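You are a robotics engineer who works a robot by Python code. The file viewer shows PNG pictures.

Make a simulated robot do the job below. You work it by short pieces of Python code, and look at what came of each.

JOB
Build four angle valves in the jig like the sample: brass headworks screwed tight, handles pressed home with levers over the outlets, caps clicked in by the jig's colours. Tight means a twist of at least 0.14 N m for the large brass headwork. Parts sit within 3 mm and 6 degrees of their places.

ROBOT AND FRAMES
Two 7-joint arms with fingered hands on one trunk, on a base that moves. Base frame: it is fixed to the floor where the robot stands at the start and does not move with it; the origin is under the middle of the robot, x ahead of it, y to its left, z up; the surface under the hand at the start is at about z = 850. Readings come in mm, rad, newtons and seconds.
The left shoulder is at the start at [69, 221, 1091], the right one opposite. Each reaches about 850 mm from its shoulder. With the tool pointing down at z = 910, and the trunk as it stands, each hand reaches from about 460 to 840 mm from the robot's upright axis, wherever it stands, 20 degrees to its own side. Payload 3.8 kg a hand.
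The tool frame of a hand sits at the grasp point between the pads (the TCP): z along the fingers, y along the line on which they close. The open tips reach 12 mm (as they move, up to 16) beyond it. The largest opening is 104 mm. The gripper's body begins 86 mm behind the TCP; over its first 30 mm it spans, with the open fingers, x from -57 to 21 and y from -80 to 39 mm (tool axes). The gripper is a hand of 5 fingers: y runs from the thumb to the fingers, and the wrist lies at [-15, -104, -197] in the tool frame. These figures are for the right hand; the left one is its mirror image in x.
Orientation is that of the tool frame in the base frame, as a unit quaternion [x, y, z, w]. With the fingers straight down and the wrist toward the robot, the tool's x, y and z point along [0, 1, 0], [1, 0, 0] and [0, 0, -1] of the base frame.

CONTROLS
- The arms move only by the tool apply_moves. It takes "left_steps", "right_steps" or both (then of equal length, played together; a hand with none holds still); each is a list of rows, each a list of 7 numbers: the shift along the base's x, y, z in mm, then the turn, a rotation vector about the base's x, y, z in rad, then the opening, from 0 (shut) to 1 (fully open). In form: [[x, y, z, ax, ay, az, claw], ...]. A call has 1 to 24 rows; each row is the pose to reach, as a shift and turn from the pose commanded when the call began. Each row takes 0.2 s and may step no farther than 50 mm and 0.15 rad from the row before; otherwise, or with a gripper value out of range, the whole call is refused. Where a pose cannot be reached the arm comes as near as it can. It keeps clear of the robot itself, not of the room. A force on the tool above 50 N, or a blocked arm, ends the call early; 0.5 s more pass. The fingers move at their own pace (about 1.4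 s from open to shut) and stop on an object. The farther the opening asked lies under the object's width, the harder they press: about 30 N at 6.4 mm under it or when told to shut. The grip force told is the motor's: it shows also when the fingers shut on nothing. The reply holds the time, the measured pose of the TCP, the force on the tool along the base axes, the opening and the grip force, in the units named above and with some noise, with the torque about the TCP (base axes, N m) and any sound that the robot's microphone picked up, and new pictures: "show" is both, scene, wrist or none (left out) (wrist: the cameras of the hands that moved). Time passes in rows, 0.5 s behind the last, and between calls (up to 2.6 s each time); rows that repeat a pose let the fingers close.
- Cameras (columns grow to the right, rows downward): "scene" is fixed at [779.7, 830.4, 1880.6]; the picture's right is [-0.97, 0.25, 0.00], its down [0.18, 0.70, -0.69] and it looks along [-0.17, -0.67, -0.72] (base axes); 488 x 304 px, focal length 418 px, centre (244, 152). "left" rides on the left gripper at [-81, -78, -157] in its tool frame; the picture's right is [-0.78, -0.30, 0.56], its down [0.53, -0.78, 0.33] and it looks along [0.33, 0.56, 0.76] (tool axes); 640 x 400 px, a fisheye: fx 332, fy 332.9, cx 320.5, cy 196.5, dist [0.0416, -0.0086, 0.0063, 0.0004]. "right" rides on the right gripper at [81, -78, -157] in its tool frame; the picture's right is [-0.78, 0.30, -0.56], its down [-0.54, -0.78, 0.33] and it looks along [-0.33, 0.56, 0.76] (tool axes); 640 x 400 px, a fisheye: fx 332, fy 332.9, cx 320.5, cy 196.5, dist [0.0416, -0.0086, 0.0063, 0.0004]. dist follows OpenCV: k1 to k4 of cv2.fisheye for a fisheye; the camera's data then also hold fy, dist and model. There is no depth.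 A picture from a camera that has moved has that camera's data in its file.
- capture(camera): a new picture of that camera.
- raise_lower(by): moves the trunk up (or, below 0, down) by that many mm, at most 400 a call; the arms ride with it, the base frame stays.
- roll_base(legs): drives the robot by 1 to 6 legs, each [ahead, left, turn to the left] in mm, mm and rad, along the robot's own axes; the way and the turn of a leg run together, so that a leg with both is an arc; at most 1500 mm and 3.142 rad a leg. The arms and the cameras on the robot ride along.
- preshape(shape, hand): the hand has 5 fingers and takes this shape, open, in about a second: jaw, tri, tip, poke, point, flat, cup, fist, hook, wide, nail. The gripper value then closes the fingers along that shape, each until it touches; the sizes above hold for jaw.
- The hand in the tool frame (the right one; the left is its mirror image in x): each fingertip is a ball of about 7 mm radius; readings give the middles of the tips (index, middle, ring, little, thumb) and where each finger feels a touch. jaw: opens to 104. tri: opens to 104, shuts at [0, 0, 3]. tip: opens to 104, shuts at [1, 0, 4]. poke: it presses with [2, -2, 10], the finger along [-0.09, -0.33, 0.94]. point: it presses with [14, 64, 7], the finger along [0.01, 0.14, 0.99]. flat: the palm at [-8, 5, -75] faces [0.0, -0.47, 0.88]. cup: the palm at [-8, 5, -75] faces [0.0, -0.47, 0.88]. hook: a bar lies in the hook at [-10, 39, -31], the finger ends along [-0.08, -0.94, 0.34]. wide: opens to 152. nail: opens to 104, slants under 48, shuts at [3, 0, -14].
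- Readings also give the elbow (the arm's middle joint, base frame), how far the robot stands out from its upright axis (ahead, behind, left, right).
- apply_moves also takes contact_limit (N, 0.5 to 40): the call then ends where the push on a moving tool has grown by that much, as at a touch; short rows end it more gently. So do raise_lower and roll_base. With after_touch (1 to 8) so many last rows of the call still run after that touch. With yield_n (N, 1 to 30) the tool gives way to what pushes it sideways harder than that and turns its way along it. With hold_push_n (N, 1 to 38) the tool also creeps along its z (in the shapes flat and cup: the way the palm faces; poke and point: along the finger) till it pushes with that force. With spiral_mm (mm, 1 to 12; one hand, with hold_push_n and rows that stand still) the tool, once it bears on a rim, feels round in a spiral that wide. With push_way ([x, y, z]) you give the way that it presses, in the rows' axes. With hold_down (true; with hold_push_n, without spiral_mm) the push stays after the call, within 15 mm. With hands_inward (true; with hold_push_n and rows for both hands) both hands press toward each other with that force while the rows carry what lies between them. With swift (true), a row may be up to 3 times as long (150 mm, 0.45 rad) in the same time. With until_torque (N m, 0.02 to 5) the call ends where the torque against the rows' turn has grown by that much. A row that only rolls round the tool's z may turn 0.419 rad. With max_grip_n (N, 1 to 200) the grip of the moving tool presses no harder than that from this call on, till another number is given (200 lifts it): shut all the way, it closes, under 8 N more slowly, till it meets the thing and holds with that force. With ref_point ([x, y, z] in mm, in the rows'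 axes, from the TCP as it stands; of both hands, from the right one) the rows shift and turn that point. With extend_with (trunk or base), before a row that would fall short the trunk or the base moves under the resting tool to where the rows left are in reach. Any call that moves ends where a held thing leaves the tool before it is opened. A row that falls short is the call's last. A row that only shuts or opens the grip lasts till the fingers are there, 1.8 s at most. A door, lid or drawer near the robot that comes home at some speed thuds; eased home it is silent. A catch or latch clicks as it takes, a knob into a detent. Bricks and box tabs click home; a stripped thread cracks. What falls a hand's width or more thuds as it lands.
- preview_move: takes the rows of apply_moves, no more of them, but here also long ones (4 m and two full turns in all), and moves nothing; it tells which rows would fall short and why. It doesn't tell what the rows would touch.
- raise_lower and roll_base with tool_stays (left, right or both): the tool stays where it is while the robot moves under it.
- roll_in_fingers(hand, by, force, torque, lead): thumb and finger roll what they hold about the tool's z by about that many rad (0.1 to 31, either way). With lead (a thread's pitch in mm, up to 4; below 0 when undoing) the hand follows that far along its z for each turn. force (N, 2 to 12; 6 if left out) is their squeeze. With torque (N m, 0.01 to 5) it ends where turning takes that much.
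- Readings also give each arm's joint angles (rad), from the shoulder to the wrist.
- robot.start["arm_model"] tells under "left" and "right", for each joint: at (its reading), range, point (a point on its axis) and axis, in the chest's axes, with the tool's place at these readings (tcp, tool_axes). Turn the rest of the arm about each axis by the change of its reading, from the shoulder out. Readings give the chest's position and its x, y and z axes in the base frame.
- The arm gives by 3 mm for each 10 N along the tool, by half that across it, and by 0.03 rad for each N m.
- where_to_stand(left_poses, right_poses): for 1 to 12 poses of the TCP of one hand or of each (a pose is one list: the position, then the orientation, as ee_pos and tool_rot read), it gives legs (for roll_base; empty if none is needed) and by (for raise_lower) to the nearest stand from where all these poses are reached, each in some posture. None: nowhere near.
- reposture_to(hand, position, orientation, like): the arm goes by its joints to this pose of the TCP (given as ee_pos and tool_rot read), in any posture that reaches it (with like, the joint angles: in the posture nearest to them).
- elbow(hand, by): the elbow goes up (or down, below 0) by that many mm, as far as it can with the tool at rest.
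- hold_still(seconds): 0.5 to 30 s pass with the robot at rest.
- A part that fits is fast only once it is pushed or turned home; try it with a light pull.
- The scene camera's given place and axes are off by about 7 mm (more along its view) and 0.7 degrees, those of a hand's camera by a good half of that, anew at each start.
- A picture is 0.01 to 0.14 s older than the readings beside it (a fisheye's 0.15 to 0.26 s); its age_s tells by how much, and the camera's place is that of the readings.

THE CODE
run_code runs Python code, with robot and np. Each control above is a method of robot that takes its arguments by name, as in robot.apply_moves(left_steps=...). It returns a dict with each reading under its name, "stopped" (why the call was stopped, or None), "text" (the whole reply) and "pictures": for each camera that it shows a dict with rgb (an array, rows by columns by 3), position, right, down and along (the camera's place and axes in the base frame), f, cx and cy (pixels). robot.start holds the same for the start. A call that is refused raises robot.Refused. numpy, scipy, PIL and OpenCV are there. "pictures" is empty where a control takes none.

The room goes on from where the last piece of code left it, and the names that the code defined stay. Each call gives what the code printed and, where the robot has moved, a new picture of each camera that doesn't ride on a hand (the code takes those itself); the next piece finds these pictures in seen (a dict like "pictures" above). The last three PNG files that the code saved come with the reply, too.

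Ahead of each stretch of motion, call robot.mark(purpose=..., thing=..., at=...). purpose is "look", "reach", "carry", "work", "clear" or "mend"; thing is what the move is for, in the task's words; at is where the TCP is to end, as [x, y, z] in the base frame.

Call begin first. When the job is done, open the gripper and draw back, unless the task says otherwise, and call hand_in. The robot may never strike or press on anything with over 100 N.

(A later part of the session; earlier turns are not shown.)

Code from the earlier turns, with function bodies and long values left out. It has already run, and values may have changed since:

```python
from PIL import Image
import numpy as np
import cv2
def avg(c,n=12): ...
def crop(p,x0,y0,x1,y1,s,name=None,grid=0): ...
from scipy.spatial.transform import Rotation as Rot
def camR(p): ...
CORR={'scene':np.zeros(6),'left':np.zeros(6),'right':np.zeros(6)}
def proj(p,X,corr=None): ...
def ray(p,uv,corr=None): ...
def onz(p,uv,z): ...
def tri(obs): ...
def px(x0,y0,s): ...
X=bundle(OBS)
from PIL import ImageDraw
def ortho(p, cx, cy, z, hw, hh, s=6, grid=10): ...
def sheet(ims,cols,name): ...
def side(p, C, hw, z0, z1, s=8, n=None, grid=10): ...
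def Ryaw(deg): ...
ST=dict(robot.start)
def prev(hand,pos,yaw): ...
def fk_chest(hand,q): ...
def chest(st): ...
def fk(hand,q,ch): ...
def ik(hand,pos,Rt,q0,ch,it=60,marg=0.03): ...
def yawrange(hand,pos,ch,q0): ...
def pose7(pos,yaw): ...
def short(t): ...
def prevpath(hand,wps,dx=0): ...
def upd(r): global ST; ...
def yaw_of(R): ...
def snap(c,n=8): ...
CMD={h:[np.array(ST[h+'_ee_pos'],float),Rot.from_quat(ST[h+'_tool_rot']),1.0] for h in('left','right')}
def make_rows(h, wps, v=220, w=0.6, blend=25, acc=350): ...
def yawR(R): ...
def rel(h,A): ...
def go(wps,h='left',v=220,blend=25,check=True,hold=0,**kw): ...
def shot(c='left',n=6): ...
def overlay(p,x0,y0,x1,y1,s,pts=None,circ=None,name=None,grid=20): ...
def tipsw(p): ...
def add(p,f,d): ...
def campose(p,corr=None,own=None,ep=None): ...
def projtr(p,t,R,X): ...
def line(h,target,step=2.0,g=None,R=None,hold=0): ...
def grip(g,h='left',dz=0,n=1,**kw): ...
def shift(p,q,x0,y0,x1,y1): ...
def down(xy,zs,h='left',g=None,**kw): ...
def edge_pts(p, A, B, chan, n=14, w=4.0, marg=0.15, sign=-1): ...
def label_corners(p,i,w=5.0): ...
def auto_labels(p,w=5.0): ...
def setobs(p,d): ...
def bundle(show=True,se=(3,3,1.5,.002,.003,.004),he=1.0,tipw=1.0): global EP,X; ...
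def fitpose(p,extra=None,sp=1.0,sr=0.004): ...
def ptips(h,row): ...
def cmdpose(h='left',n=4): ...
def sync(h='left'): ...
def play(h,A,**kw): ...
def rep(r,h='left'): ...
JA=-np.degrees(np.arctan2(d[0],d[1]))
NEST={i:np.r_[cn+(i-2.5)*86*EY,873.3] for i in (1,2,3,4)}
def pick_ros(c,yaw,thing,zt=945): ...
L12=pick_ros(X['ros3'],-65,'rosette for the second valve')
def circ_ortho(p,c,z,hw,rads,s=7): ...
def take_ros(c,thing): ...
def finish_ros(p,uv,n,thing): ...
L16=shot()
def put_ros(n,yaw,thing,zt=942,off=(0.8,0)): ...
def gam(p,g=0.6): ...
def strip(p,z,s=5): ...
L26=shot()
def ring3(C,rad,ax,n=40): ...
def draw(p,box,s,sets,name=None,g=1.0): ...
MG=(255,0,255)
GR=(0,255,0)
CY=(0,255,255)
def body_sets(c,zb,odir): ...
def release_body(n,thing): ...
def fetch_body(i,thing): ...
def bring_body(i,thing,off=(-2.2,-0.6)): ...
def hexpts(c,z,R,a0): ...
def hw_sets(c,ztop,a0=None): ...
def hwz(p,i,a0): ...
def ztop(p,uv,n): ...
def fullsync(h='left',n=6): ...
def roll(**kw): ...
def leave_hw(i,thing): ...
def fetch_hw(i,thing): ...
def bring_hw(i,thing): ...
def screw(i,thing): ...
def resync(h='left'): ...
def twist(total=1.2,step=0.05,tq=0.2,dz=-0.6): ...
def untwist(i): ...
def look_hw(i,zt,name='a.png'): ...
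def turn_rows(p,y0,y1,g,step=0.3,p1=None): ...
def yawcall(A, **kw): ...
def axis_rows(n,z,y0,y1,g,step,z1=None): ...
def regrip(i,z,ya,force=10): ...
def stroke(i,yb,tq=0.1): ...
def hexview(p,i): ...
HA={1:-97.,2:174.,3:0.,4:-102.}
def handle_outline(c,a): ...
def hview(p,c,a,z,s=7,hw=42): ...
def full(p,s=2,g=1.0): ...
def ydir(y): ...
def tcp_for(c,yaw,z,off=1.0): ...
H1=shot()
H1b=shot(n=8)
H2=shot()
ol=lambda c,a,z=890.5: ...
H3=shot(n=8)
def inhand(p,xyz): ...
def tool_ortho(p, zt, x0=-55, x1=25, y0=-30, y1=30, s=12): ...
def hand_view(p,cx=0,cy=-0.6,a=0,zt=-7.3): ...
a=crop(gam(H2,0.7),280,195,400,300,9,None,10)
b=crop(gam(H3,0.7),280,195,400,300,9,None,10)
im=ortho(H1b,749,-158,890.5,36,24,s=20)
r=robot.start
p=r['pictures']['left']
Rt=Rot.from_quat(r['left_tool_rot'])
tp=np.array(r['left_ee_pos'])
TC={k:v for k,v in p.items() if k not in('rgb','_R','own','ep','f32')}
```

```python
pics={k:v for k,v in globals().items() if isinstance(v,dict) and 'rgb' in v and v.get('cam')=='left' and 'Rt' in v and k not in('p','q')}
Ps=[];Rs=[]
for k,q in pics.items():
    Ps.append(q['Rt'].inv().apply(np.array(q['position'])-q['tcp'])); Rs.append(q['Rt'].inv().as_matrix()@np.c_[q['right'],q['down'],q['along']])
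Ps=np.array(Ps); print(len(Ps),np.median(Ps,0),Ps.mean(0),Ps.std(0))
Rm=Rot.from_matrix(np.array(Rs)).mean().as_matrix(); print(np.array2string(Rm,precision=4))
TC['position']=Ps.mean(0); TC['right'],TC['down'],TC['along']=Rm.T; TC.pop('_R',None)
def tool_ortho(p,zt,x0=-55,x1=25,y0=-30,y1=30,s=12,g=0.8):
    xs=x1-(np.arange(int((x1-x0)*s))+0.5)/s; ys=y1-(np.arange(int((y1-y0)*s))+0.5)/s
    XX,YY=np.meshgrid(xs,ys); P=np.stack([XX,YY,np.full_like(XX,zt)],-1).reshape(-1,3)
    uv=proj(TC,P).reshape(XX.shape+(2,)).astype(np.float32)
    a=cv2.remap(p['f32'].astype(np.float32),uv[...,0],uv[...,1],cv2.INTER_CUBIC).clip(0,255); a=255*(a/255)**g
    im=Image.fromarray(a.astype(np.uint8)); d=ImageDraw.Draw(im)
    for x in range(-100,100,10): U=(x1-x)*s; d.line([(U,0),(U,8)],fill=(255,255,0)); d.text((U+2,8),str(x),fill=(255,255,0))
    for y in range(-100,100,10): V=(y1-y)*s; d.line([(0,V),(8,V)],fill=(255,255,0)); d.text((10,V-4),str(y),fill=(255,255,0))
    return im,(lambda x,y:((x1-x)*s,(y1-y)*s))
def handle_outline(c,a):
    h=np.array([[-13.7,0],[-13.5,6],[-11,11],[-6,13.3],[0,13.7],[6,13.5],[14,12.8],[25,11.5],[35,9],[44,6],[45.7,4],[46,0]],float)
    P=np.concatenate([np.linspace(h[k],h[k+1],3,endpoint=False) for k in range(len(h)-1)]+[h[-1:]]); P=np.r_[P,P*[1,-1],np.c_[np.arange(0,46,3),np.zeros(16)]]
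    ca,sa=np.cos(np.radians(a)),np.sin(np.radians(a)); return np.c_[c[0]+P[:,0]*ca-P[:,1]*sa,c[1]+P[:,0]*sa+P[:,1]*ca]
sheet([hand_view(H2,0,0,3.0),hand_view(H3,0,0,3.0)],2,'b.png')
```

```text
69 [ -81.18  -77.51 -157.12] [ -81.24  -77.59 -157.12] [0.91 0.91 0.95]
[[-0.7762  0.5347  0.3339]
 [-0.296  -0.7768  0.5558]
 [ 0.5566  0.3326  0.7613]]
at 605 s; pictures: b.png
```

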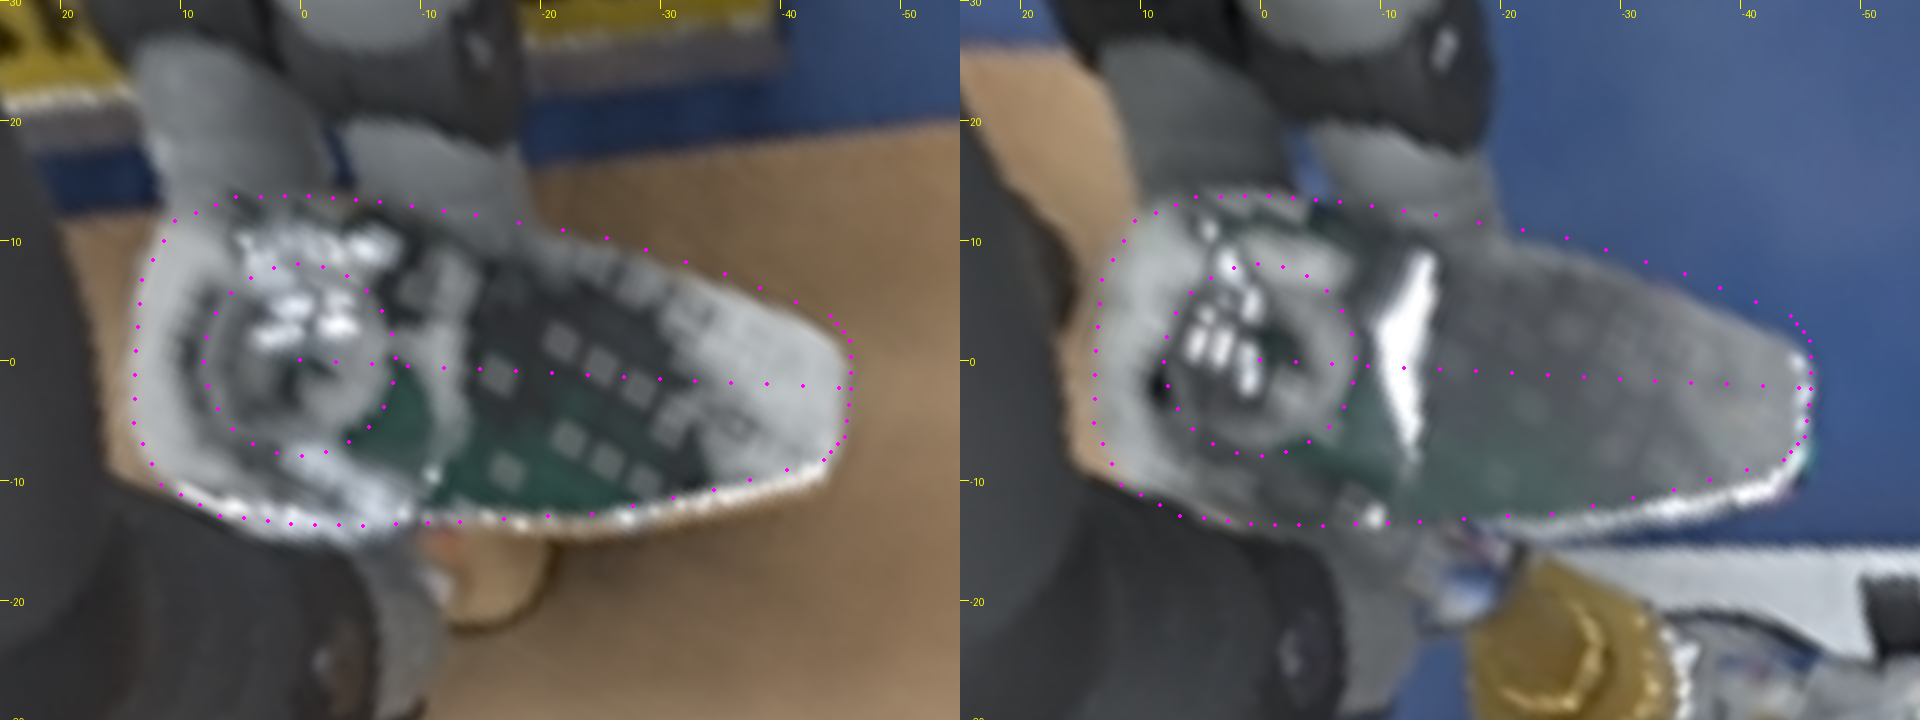

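```python
def cmdcam(p):
    # picture with its pose taken from the commanded tool pose
    q={k:v for k,v in p.items() if k not in('_R','own','ep')}; P,R,_=CMD['left']
    q['position']=P+R.apply(TC['position'])
    for k in('right','down','along'): q[k]=R.apply(TC[k])
    return q
C3=cmdcam(H3)
def valve_marks(N): return [(ring3([N[0],N[1],932.5],12.5,[0,0,1],30),MG),(ring3([N[0],N[1],932.5],6.5,[0,0,1],20),GR),(ring3([N[0],N[1],957.3],3.8,[0,0,1],12),CY)]
a=draw(C3,(330,235,410,305),10,valve_marks(NEST[1]),g=0.8); b=draw(H3,(330,235,410,305),10,valve_marks(NEST[1]),g=0.8)
c_=draw(C3,(370,345,450,400),10,valve_marks(NEST[2]),g=0.8); d=draw(H3,(370,345,450,400),10,valve_marks(NEST[2]),g=0.8)
sheet([a,b,c_,d],2,'a.png')
print(campose(C3)[0],campose(H3)[0])
```

```text
[ 403.43   15.33 1151.54] [ 402.46   16.26 1151.45]
at 605 s; pictures: a.png
```

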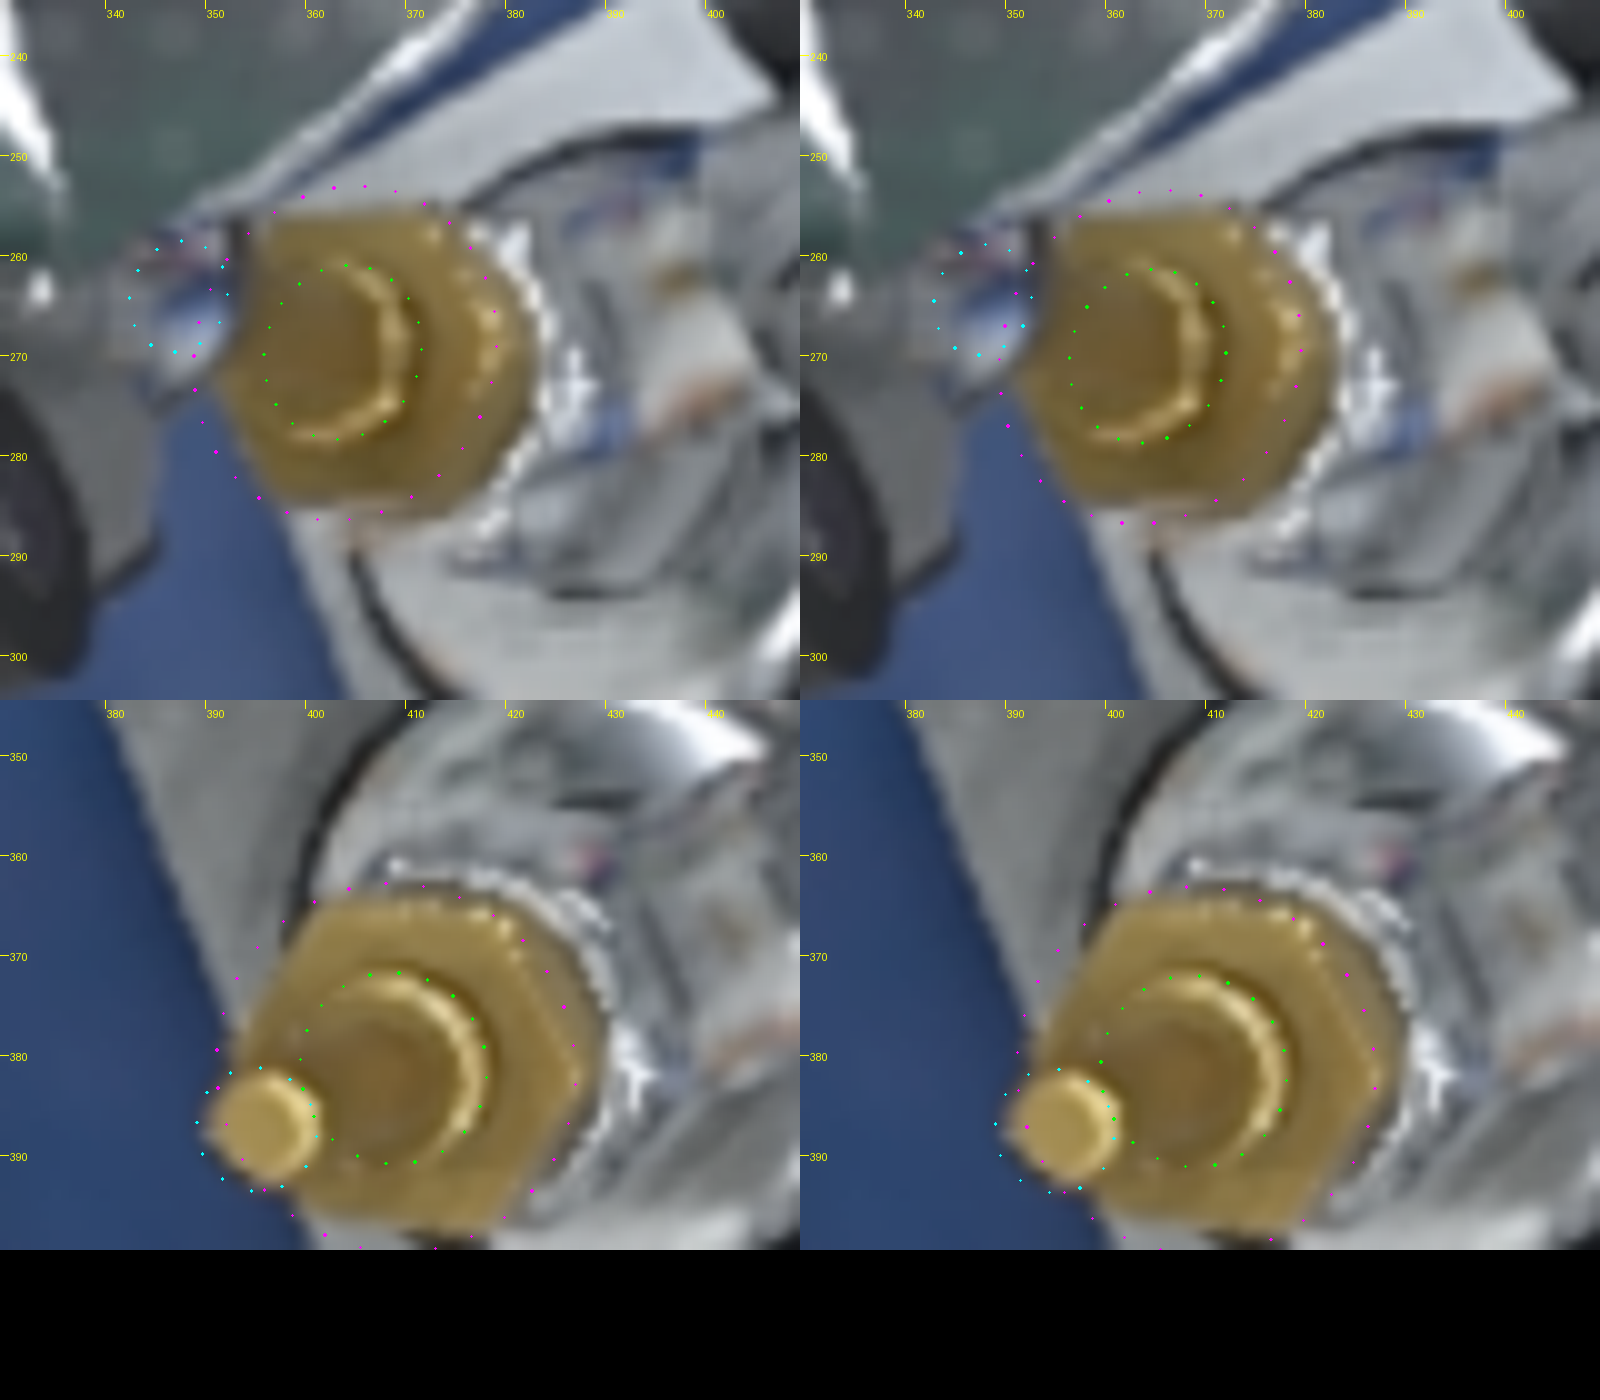

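```python
YH1=-89.3
N=NEST[1]
A=[(np.array([N[0],N[1],987.0]),Ryaw(YH1),0.0)]+[(np.array([N[0],N[1],z]),Ryaw(YH1),0.0) for z in np.arange(984,955,-3.0)]
r=play('left',A,contact_limit=4)
H4=shot(n=8); C4=cmdcam(H4)
sheet([hand_view(H4,0,0,5.5),draw(C4,(300,200,420,320),8,valve_marks(NEST[1]),g=0.8)],2,'a.png')
```

```text
t 607.0 | cmd [479.9 -72.8 975.3] pos [479.5, -73.4, 975.8] yaw -89.2 tilt [ 0.  -0.2] F [-0.6, 0.0, -0.6] T [-0.02, 0.0, 0.0] w 18.9 gf 19.6
   STOP stopped in row 7 (left hand): the force on the tool changed by as much as was asked; the commanded pose now lies on the row's line, as far along as the tool got
   > left_touch: [[-7.1, 11.8, 3.1], [7.4, 13.5, 3.0], -, -, [0.4, -14.1, 2.3]]
at 607 s; pictures: scene, a.png
```

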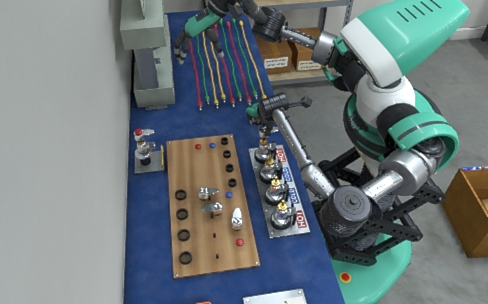

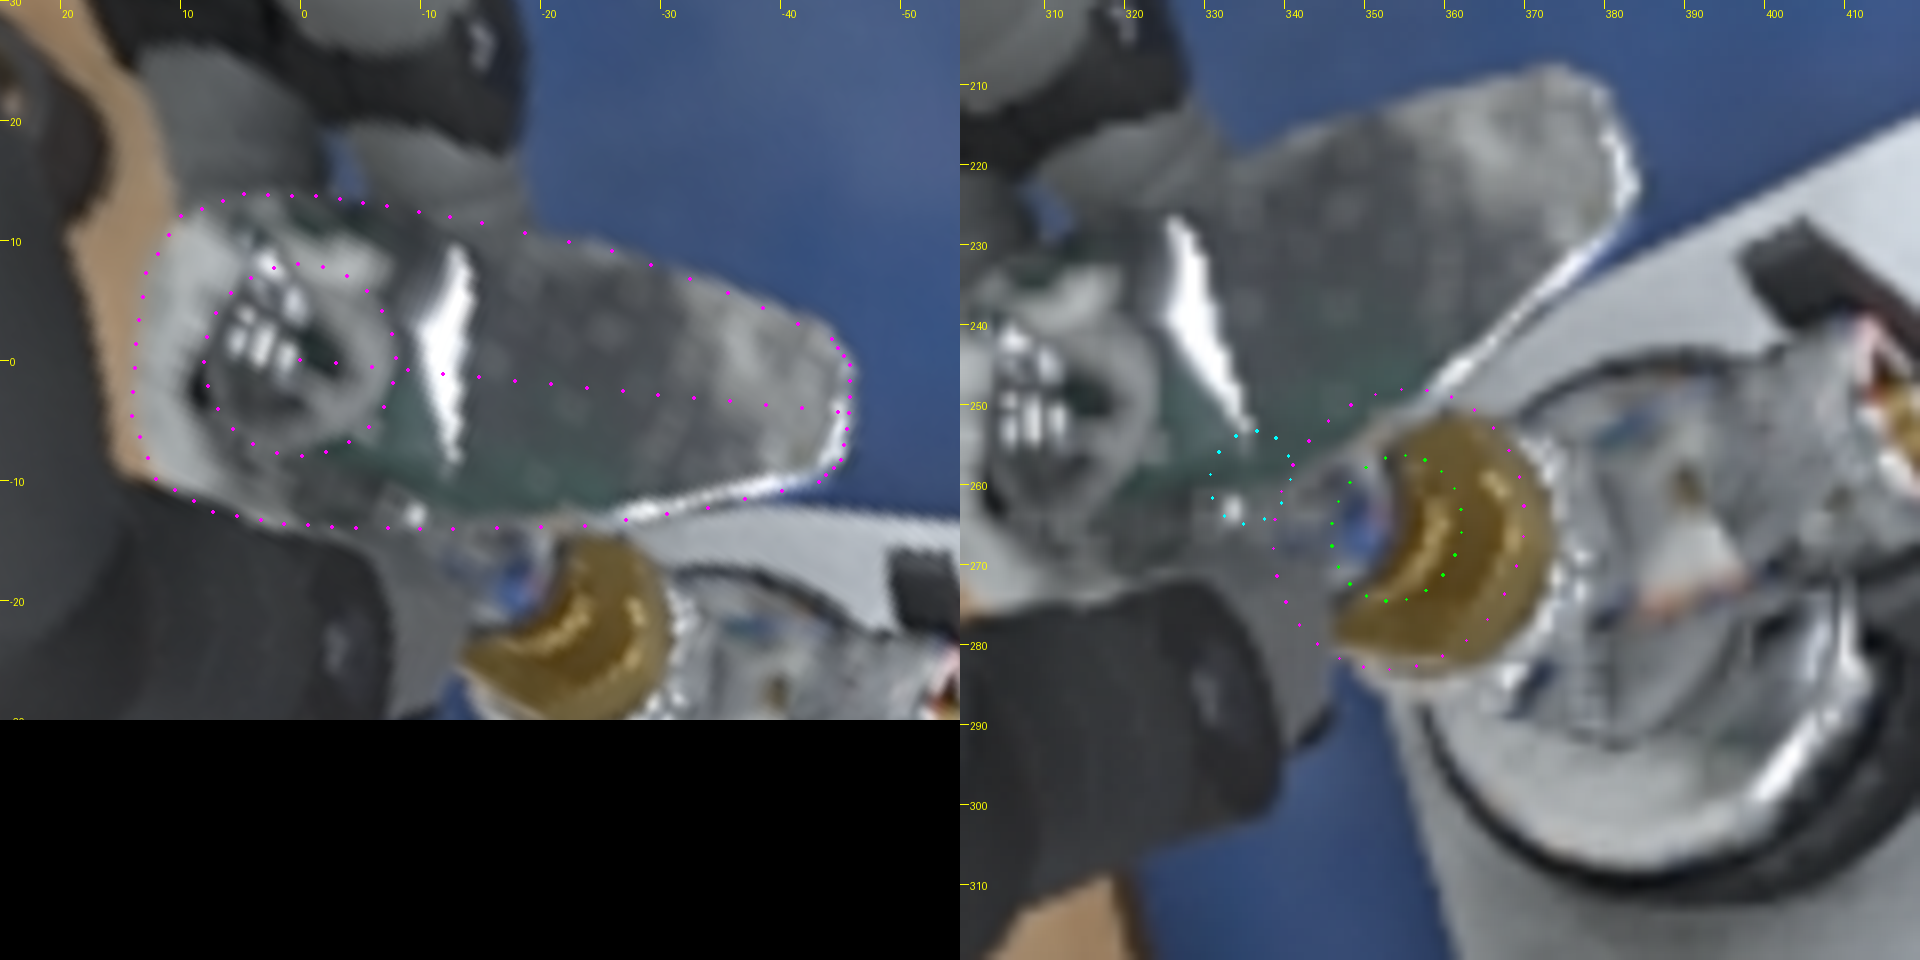

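```python
robot.mark(purpose='work',thing='press the handle home on the right valve',at=[float(N[0]),float(N[1]),958.0])
r=down(N,np.arange(973,951,-2.0),contact_limit=18)
print(r['text'][:1500])
H5=shot(n=8); C5=cmdcam(H5)
sheet([hand_view(H5,0,0,4.3),draw(C5,(290,190,410,310),8,valve_marks(NEST[1]),g=0.8)],2,'a.png')
```

```text
t 609.4 | cmd [479.9 -73.1 953. ] pos [480.0, -74.0, 958.1] yaw -89.1 tilt [ 0.1 -0.6] F [-1.5, 1.0, 9.7] T [-0.01, 0.06, -0.01] w 19.4 gf 19.5
   > left_touch: [[-7.0, 11.6, 3.9], [8.3, 13.6, 2.5], -, -, [2.8, -14.6, 2.9]]
   > heard: snap
time: 609.4
left_ee_pos: [480.0, -74.0, 958.1]
left_tool_rot: [1.0, 0.008, 0.001, 0.005]
left_ft_force: [-1.5, 1.0, 9.7]
left_wrist_torque: [-0.01, 0.06, -0.01]
left_grip_width: 19.4
left_grasp_force: 19.5
left_shape: tri
left_fingertips: [[-9.5, 15.2, 4.3], [8.8, 17.3, 2.9], [26.0, -4.1, -65.8], [36.5, -4.7, -70.0], [0.0, -18.3, 3.3]]
left_touch: [[-7.0, 11.6, 3.9], [8.3, 13.6, 2.5], -, -, [2.8, -14.6, 2.9]]
left_joint angles: [1.73, 0.538, -1.353, 1.953, 1.703, -1.119, -0.155]
left_elbow: [414.4, 347.4, 1089.0]
right_ee_pos: [643.2, -191.2, 1197.5]
right_tool_rot: [0.706, 0.708, 0.0, 0.0]
right_ft_force: [0.3, 0.1, 0.1]
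right_wrist_torque: [-0.02, 0.0, -0.02]
right_grip_width: 103.5
right_grasp_force: 0.1
right_shape: jaw
right_fingertips: [[6.2, 57.4, 3.3], [-11.4, 59.7, 3.8], [-28.1, 58.8, 0.5], [-43.4, 57.0, -18.5], [-0.1, -60.0, 1.9]]
right_joint angles: [1.97, 0.649, -0.909, 1.501, -1.97, 1.899, -2.475]
right_elbow: [384.5, -377.8, 1162.2]
left joints allow a turn about the tool's z of: [2.793, -3.491]
trunk travel left (down, up): [-178.0, 278.0]
robot x, y, heading: [81.5, 0.7, 0.002]
stands out: [640.0, 361.0, 408.0, 459.0]
chest position: [108.5, 0.6, 1102.9]
chest axes: [[0.9797, 0.0, -0.2006], [0.0, 1.0, -0.0002], [0.2006, 0.0002, 0.9797]]
heard: snap
at 609 s; pictures: scene, a.png
```

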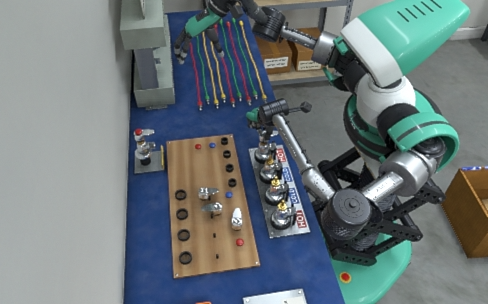

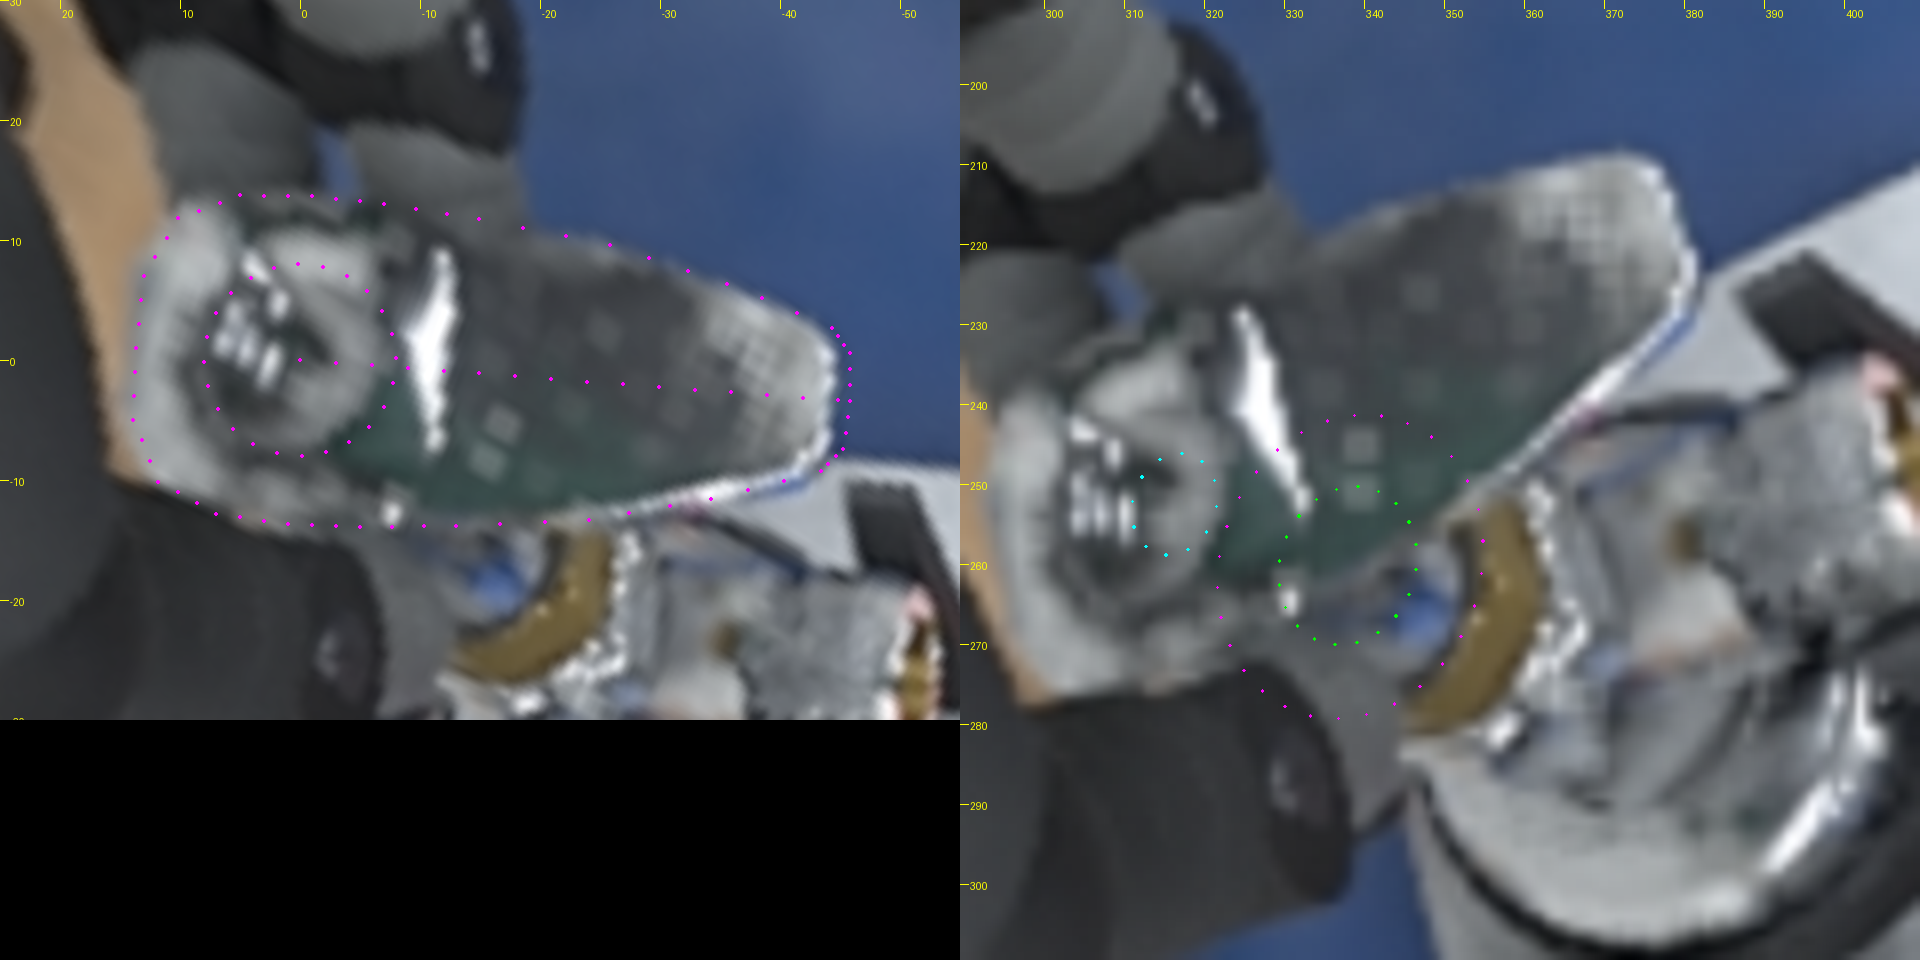

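```python
r=down(N,[951,949.5,949.5],contact_limit=14)
r=down(N,[954,958,960.2,960.2,960.2])
H6=shot(n=8); setobs(H6,auto_labels(H6)); fitpose(H6)
def seat_view(p,N,z=964.7,a=None):
    return hview(p,N,180+JA if a is None else a,z,s=10)
sheet([hand_view(H6,0,0,4.3),seat_view(H6,N,966.7)],2,'a.png')
```

```text
t 610.4 | cmd [479.9 -73.1 949.5] pos [479.3, -72.6, 957.0] yaw -89.1 tilt [ 0.2 -0.7] F [-2.1, 0.9, 13.7] T [0.04, 0.03, 0.03] w 20.0 gf 20.3
   > left_touch: [[-6.6, 11.4, 4.6], [8.6, 11.5, 3.2], -, -, [2.2, -12.9, 2.5]]
t 611.4 | cmd [479.9 -73.1 960.2] pos [479.3, -73.0, 959.4] yaw -89.2 tilt [ 0.  -0.1] F [-0.48, 0.17, -3.22] T [0.02, 0.02, 0.01] w 19.6 gf 19.7
   > left_touch: [[-7.3, 12.4, 4.1], [7.6, 13.1, 2.2], -, -, [1.9, -14.1, 3.3]]
fitpose n 8 [ 0.4  -0.19 -0.09] [-0.1  -0.1  -0.04] rms 0.15
at 611 s; pictures: scene, a.png
```

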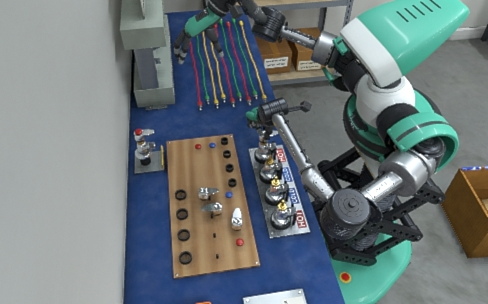

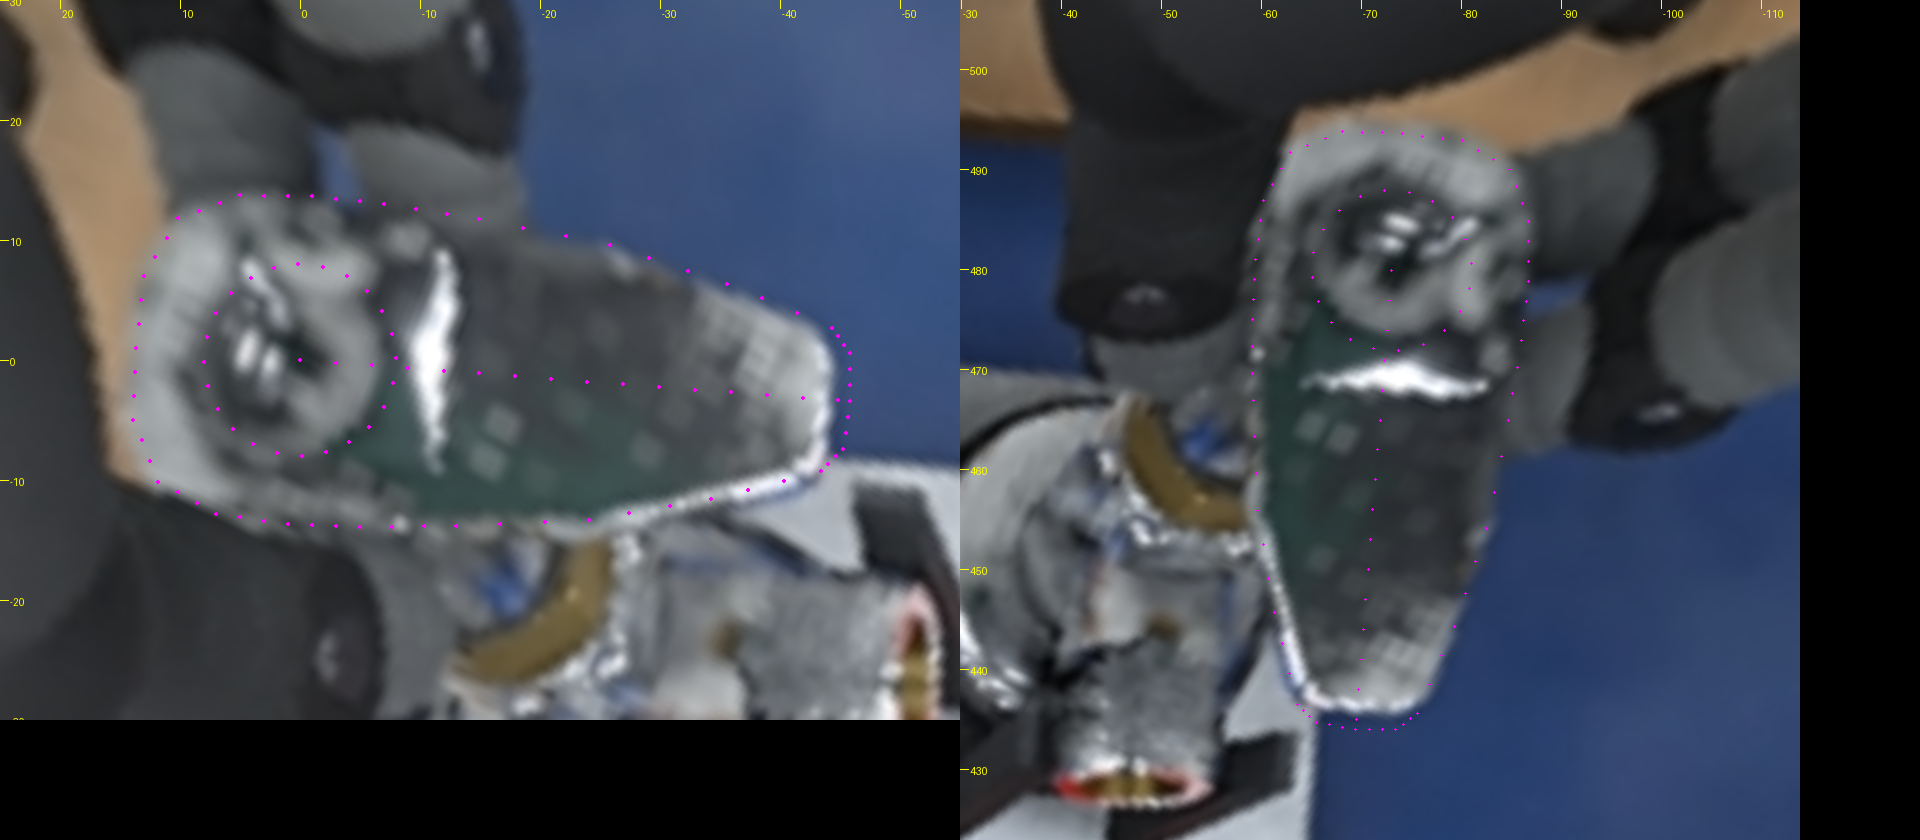

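```python
def release_up(N,g=0.42,zs=957.6):
    R=CMD['left'][1]
    return play('left',[(np.array([N[0],N[1],zs]),R,0.0),(np.array([N[0],N[1],zs]),R,g)])
robot.mark(purpose='clear',thing='handle on the right valve',at=[float(N[0]),float(N[1]),990.0])
r=release_up(N)
c2=X['hd2']; yaw=HA[2]-360+90
T=tcp_for(c2,yaw,883.5,0.3)
robot.mark(purpose='reach',thing='handle for the second valve',at=[float(v) for v in T])
r=go([([N[0],N[1],990],None,None),([540,-42,992],-92,None),([T[0]-8,T[1]-3,925],yaw,0.42),(np.r_[T[:2],905],yaw,0.41),(T,yaw,0.40)],v=200,blend=12,hold=1)
H7=shot(n=6)
sheet([hand_view(H7,0,-0.3,0.0)],1,'a.png'); full(H7).save('b.png')
```

```text
t 613.3 | cmd [479.9 -73.1 957.6] pos [479.6, -72.8, 957.1] yaw -89.2 tilt [ 0.  -0.2] F [-0.3, -0.7, -0.4] T [-0.01, 0.03, 0.0] w 44.3 gf 0.1
t 616.1 | cmd [701.4  45.2 883.5] pos [700.9, 45.4, 883.9] yaw -95.5 tilt [-0.1 -0.1] F [-0.1, 0.3, 0.5] T [0.0, 0.0, 0.0] w 42.5 gf 0.2
at 616 s; pictures: scene, a.png, b.png
```

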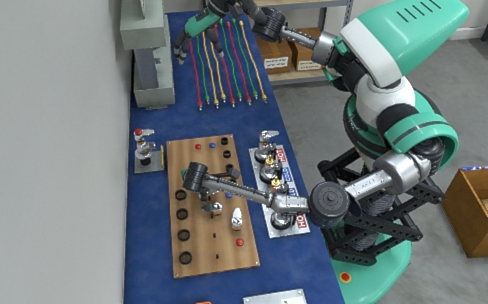

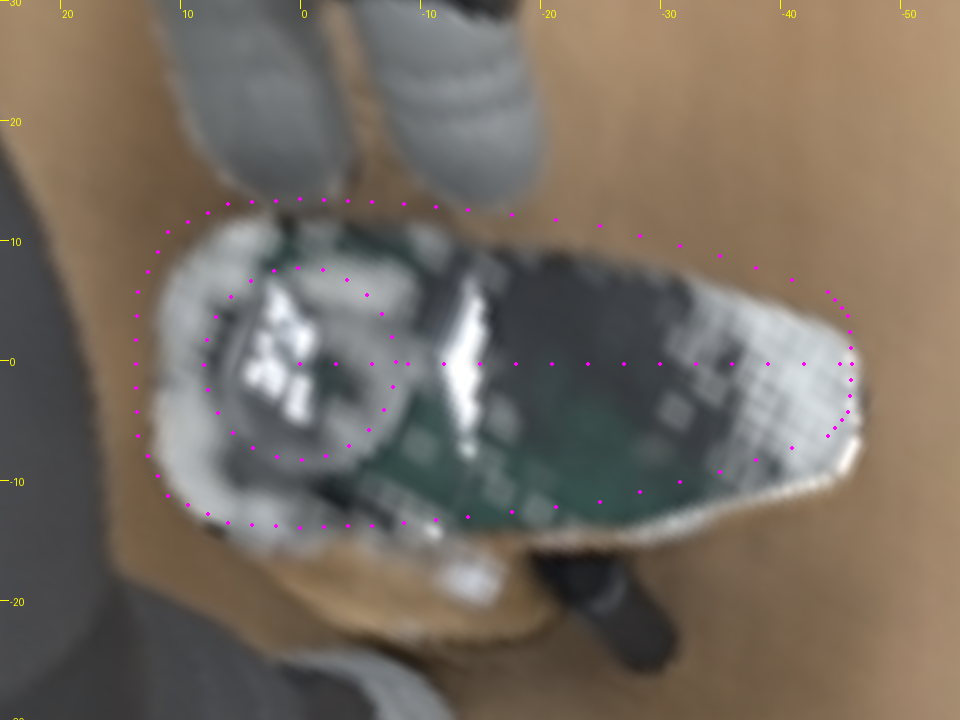

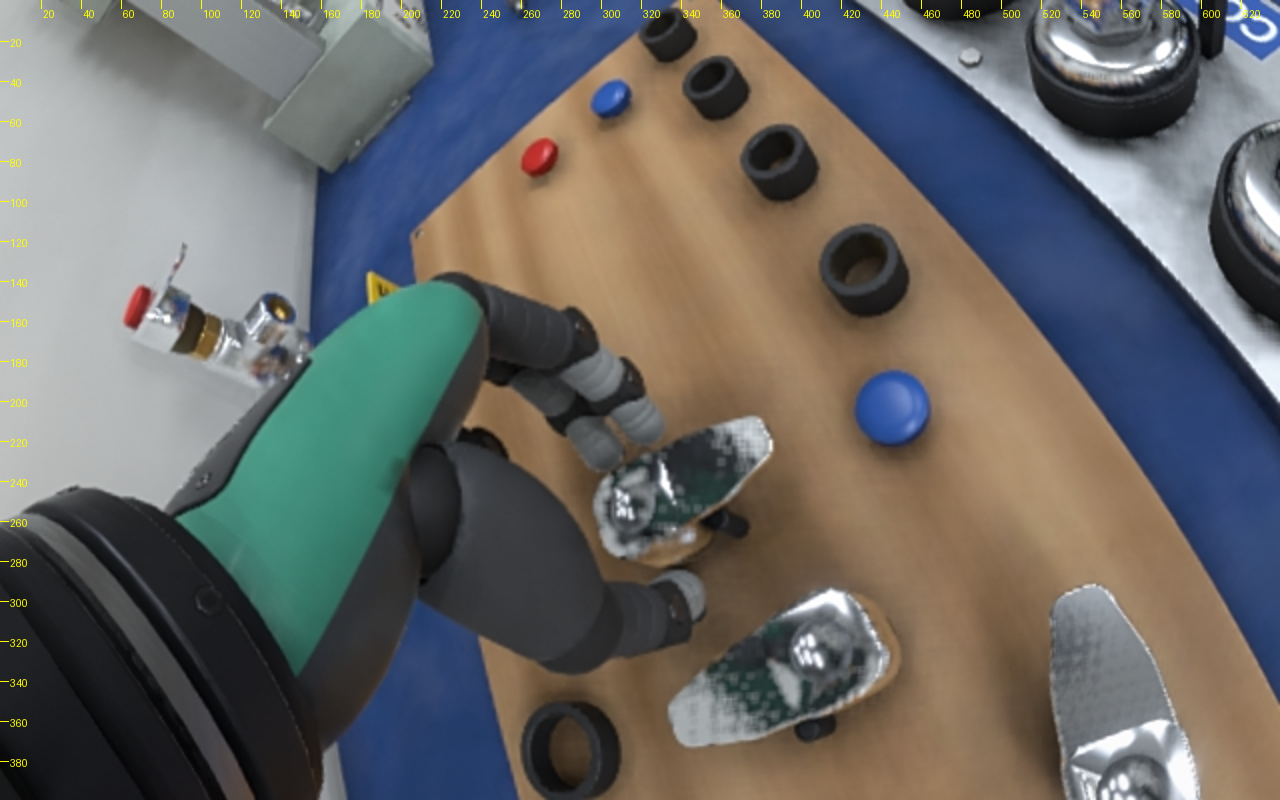

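```python
p0=CMD['left'][0]+CMD['left'][1].apply([-0.8,-0.5,0]); R=CMD['left'][1]
r=play('left',[(p0,R,0.35),(p0,R,0.0),(p0,R,0.0),(p0,R,0.0)],max_grip_n=20)
H8=shot(n=6)
assert 17<ST['left_grip_width']<26
N=NEST[2]
robot.mark(purpose='carry',thing='handle onto the second valve',at=[float(N[0]),float(N[1]),958.0])
r=go([(np.r_[p0[:2],915],None,None),([660,39,965],-94,None),([545,21,1003],-91,None),([N[0],N[1],1000],-90.5,None),([N[0],N[1],990],-90.5,None)],v=200,blend=15,hold=2)
H9=shot(n=8); C9=cmdcam(H9)
sheet([hand_view(H8,0,0,3.0),hand_view(H9,0,0,4.0),draw(C9,(330,235,410,305),10,valve_marks(N),g=0.8)],2,'a.png')
```

```text
t 618.6 | cmd [700.7  45.7 883.5] pos [700.3, 44.8, 884.4] yaw -95.5 tilt [-0.1 -0.1] F [-0.08, 0.28, -0.14] T [0.02, -0.05, -0.02] w 20.5 gf 19.7
   > left_touch: [[-7.5, 11.7, 2.7], [8.0, 13.0, 3.3], -, -, [1.4, -13.0, 2.0]]
t 621.3 | cmd [486.6  12.7 990. ] pos [485.8, 13.1, 990.1] yaw -90.2 tilt [-0.1 -0.1] F [0.07, 0.41, -0.94] T [-0.01, 0.0, -0.02] w 20.5 gf 20.0
   > left_touch: [[-7.0, 12.3, 3.0], [7.8, 13.6, 3.1], -, -, [0.9, -12.5, 2.2]]
at 621 s; pictures: scene, a.png
```

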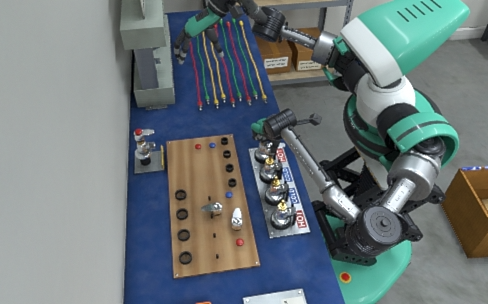

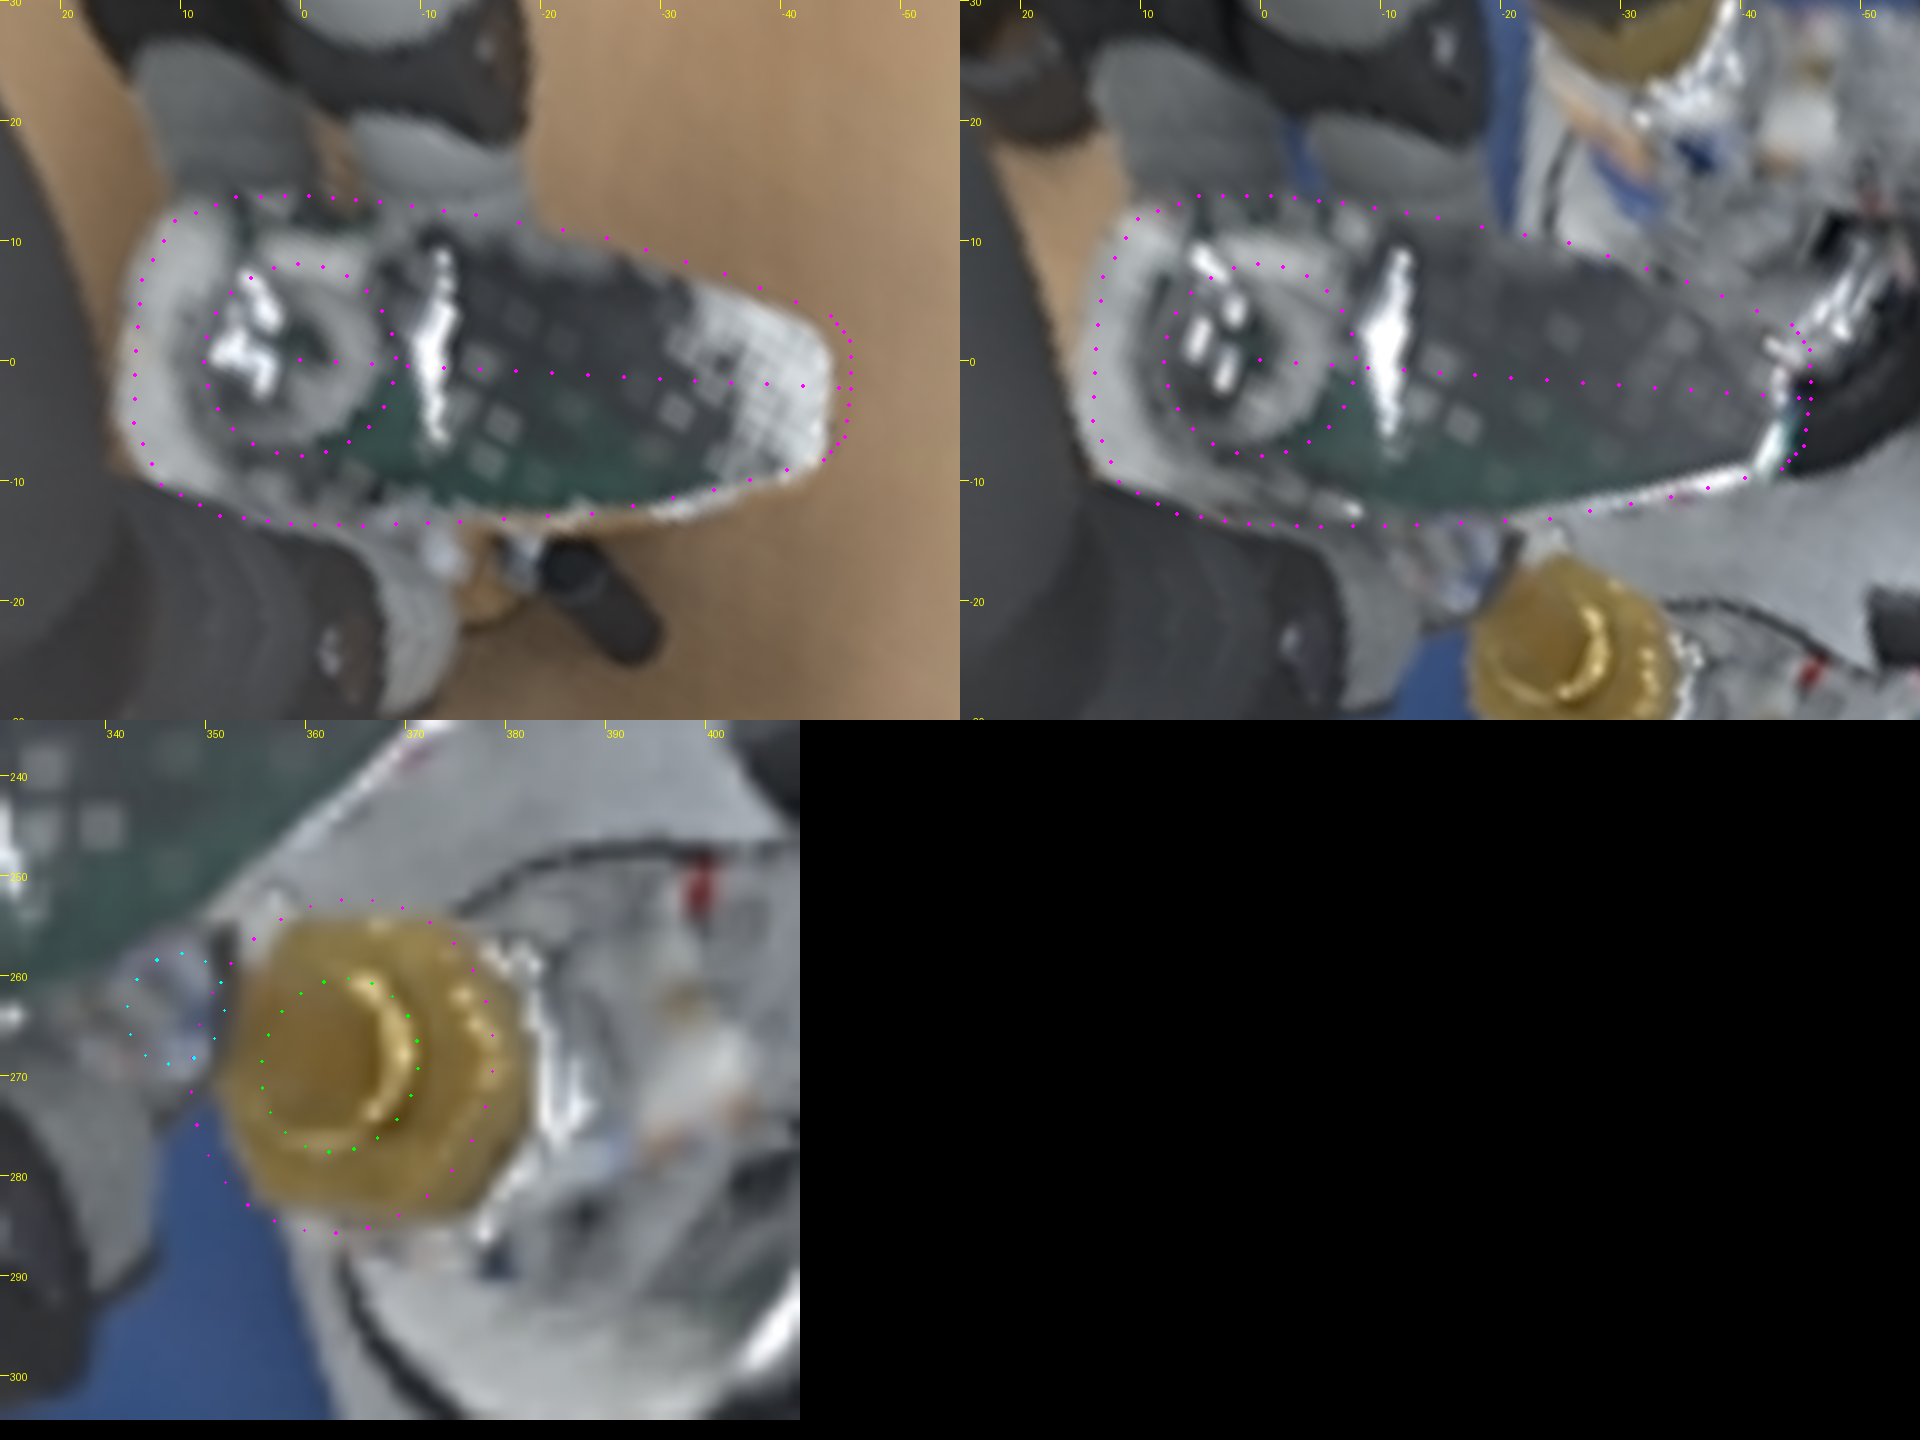

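```python
def put_handle(i,off,a,flip=False):
    N=NEST[i]; yaw=JA-90+a+(180 if flip else 0); R=Ryaw(yaw)
    xy=(np.array([N[0],N[1],0])-R.apply([off[0],off[1],0]))[:2]
    r=play('left',[(np.r_[xy,z],R,0.0) for z in (987,984,981,978.5)],contact_limit=4)
    if r['stopped']: return xy,False
    robot.mark(purpose='work',thing='press the handle home',at=[float(xy[0]),float(xy[1]),958.0])
    r=down(xy,[975,972,969,966,963,960,957,954,951.5],contact_limit=18)
    return xy,'snap' in r['text']
xy,ok=put_handle(2,(1.6,0.2),4.5); print(xy,ok)
if ok: r=down(xy,[956,960,960,960])
H10=shot(n=8); setobs(H10,auto_labels(H10)); fitpose(H10)
sheet([hand_view(H10,1.6,0.2,4.5),seat_view(H10,NEST[2],966.7)],2,'a.png')
```

```text
t 622.4 | cmd [485.   12.9 978.5] pos [485.4, 13.2, 978.7] yaw -89.9 tilt [-0.1 -0.1] F [-0.1, -0.4, -0.4] T [-0.03, 0.04, -0.01] w 20.5 gf 19.8
   > left_touch: [[-7.3, 13.1, 3.5], [8.3, 13.1, 2.7], -, -, [1.1, -12.3, 2.1]]
t 624.5 | cmd [485.   12.9 951.5] pos [483.6, 13.2, 957.3] yaw -89.7 tilt [ 0.1 -0.5] F [-1.4, 1.8, 11.1] T [0.03, -0.02, 0.03] w 19.9 gf 19.3
   > left_touch: [[-7.5, 10.8, 1.9], [6.4, 13.0, 3.4], -, -, [0.7, -13.8, 3.2]]
   > heard: snap
[485.    12.88] True
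t 625.3 | cmd [485.   12.9 960. ] pos [485.3, 12.5, 960.4] yaw -89.8 tilt [-0.2 -0.1] F [-0.28, -0.23, -2.38] T [-0.01, 0.01, 0.02] w 19.1 gf 19.9
   > left_touch: [[-7.4, 10.7, 3.4], [6.7, 13.0, 3.2], -, -, [1.0, -13.9, 2.5]]
fitpose n 12 [-0.29  0.43  0.14] [-0.03  0.05 -0.05] rms 0.17
at 625 s; pictures: scene, a.png
```

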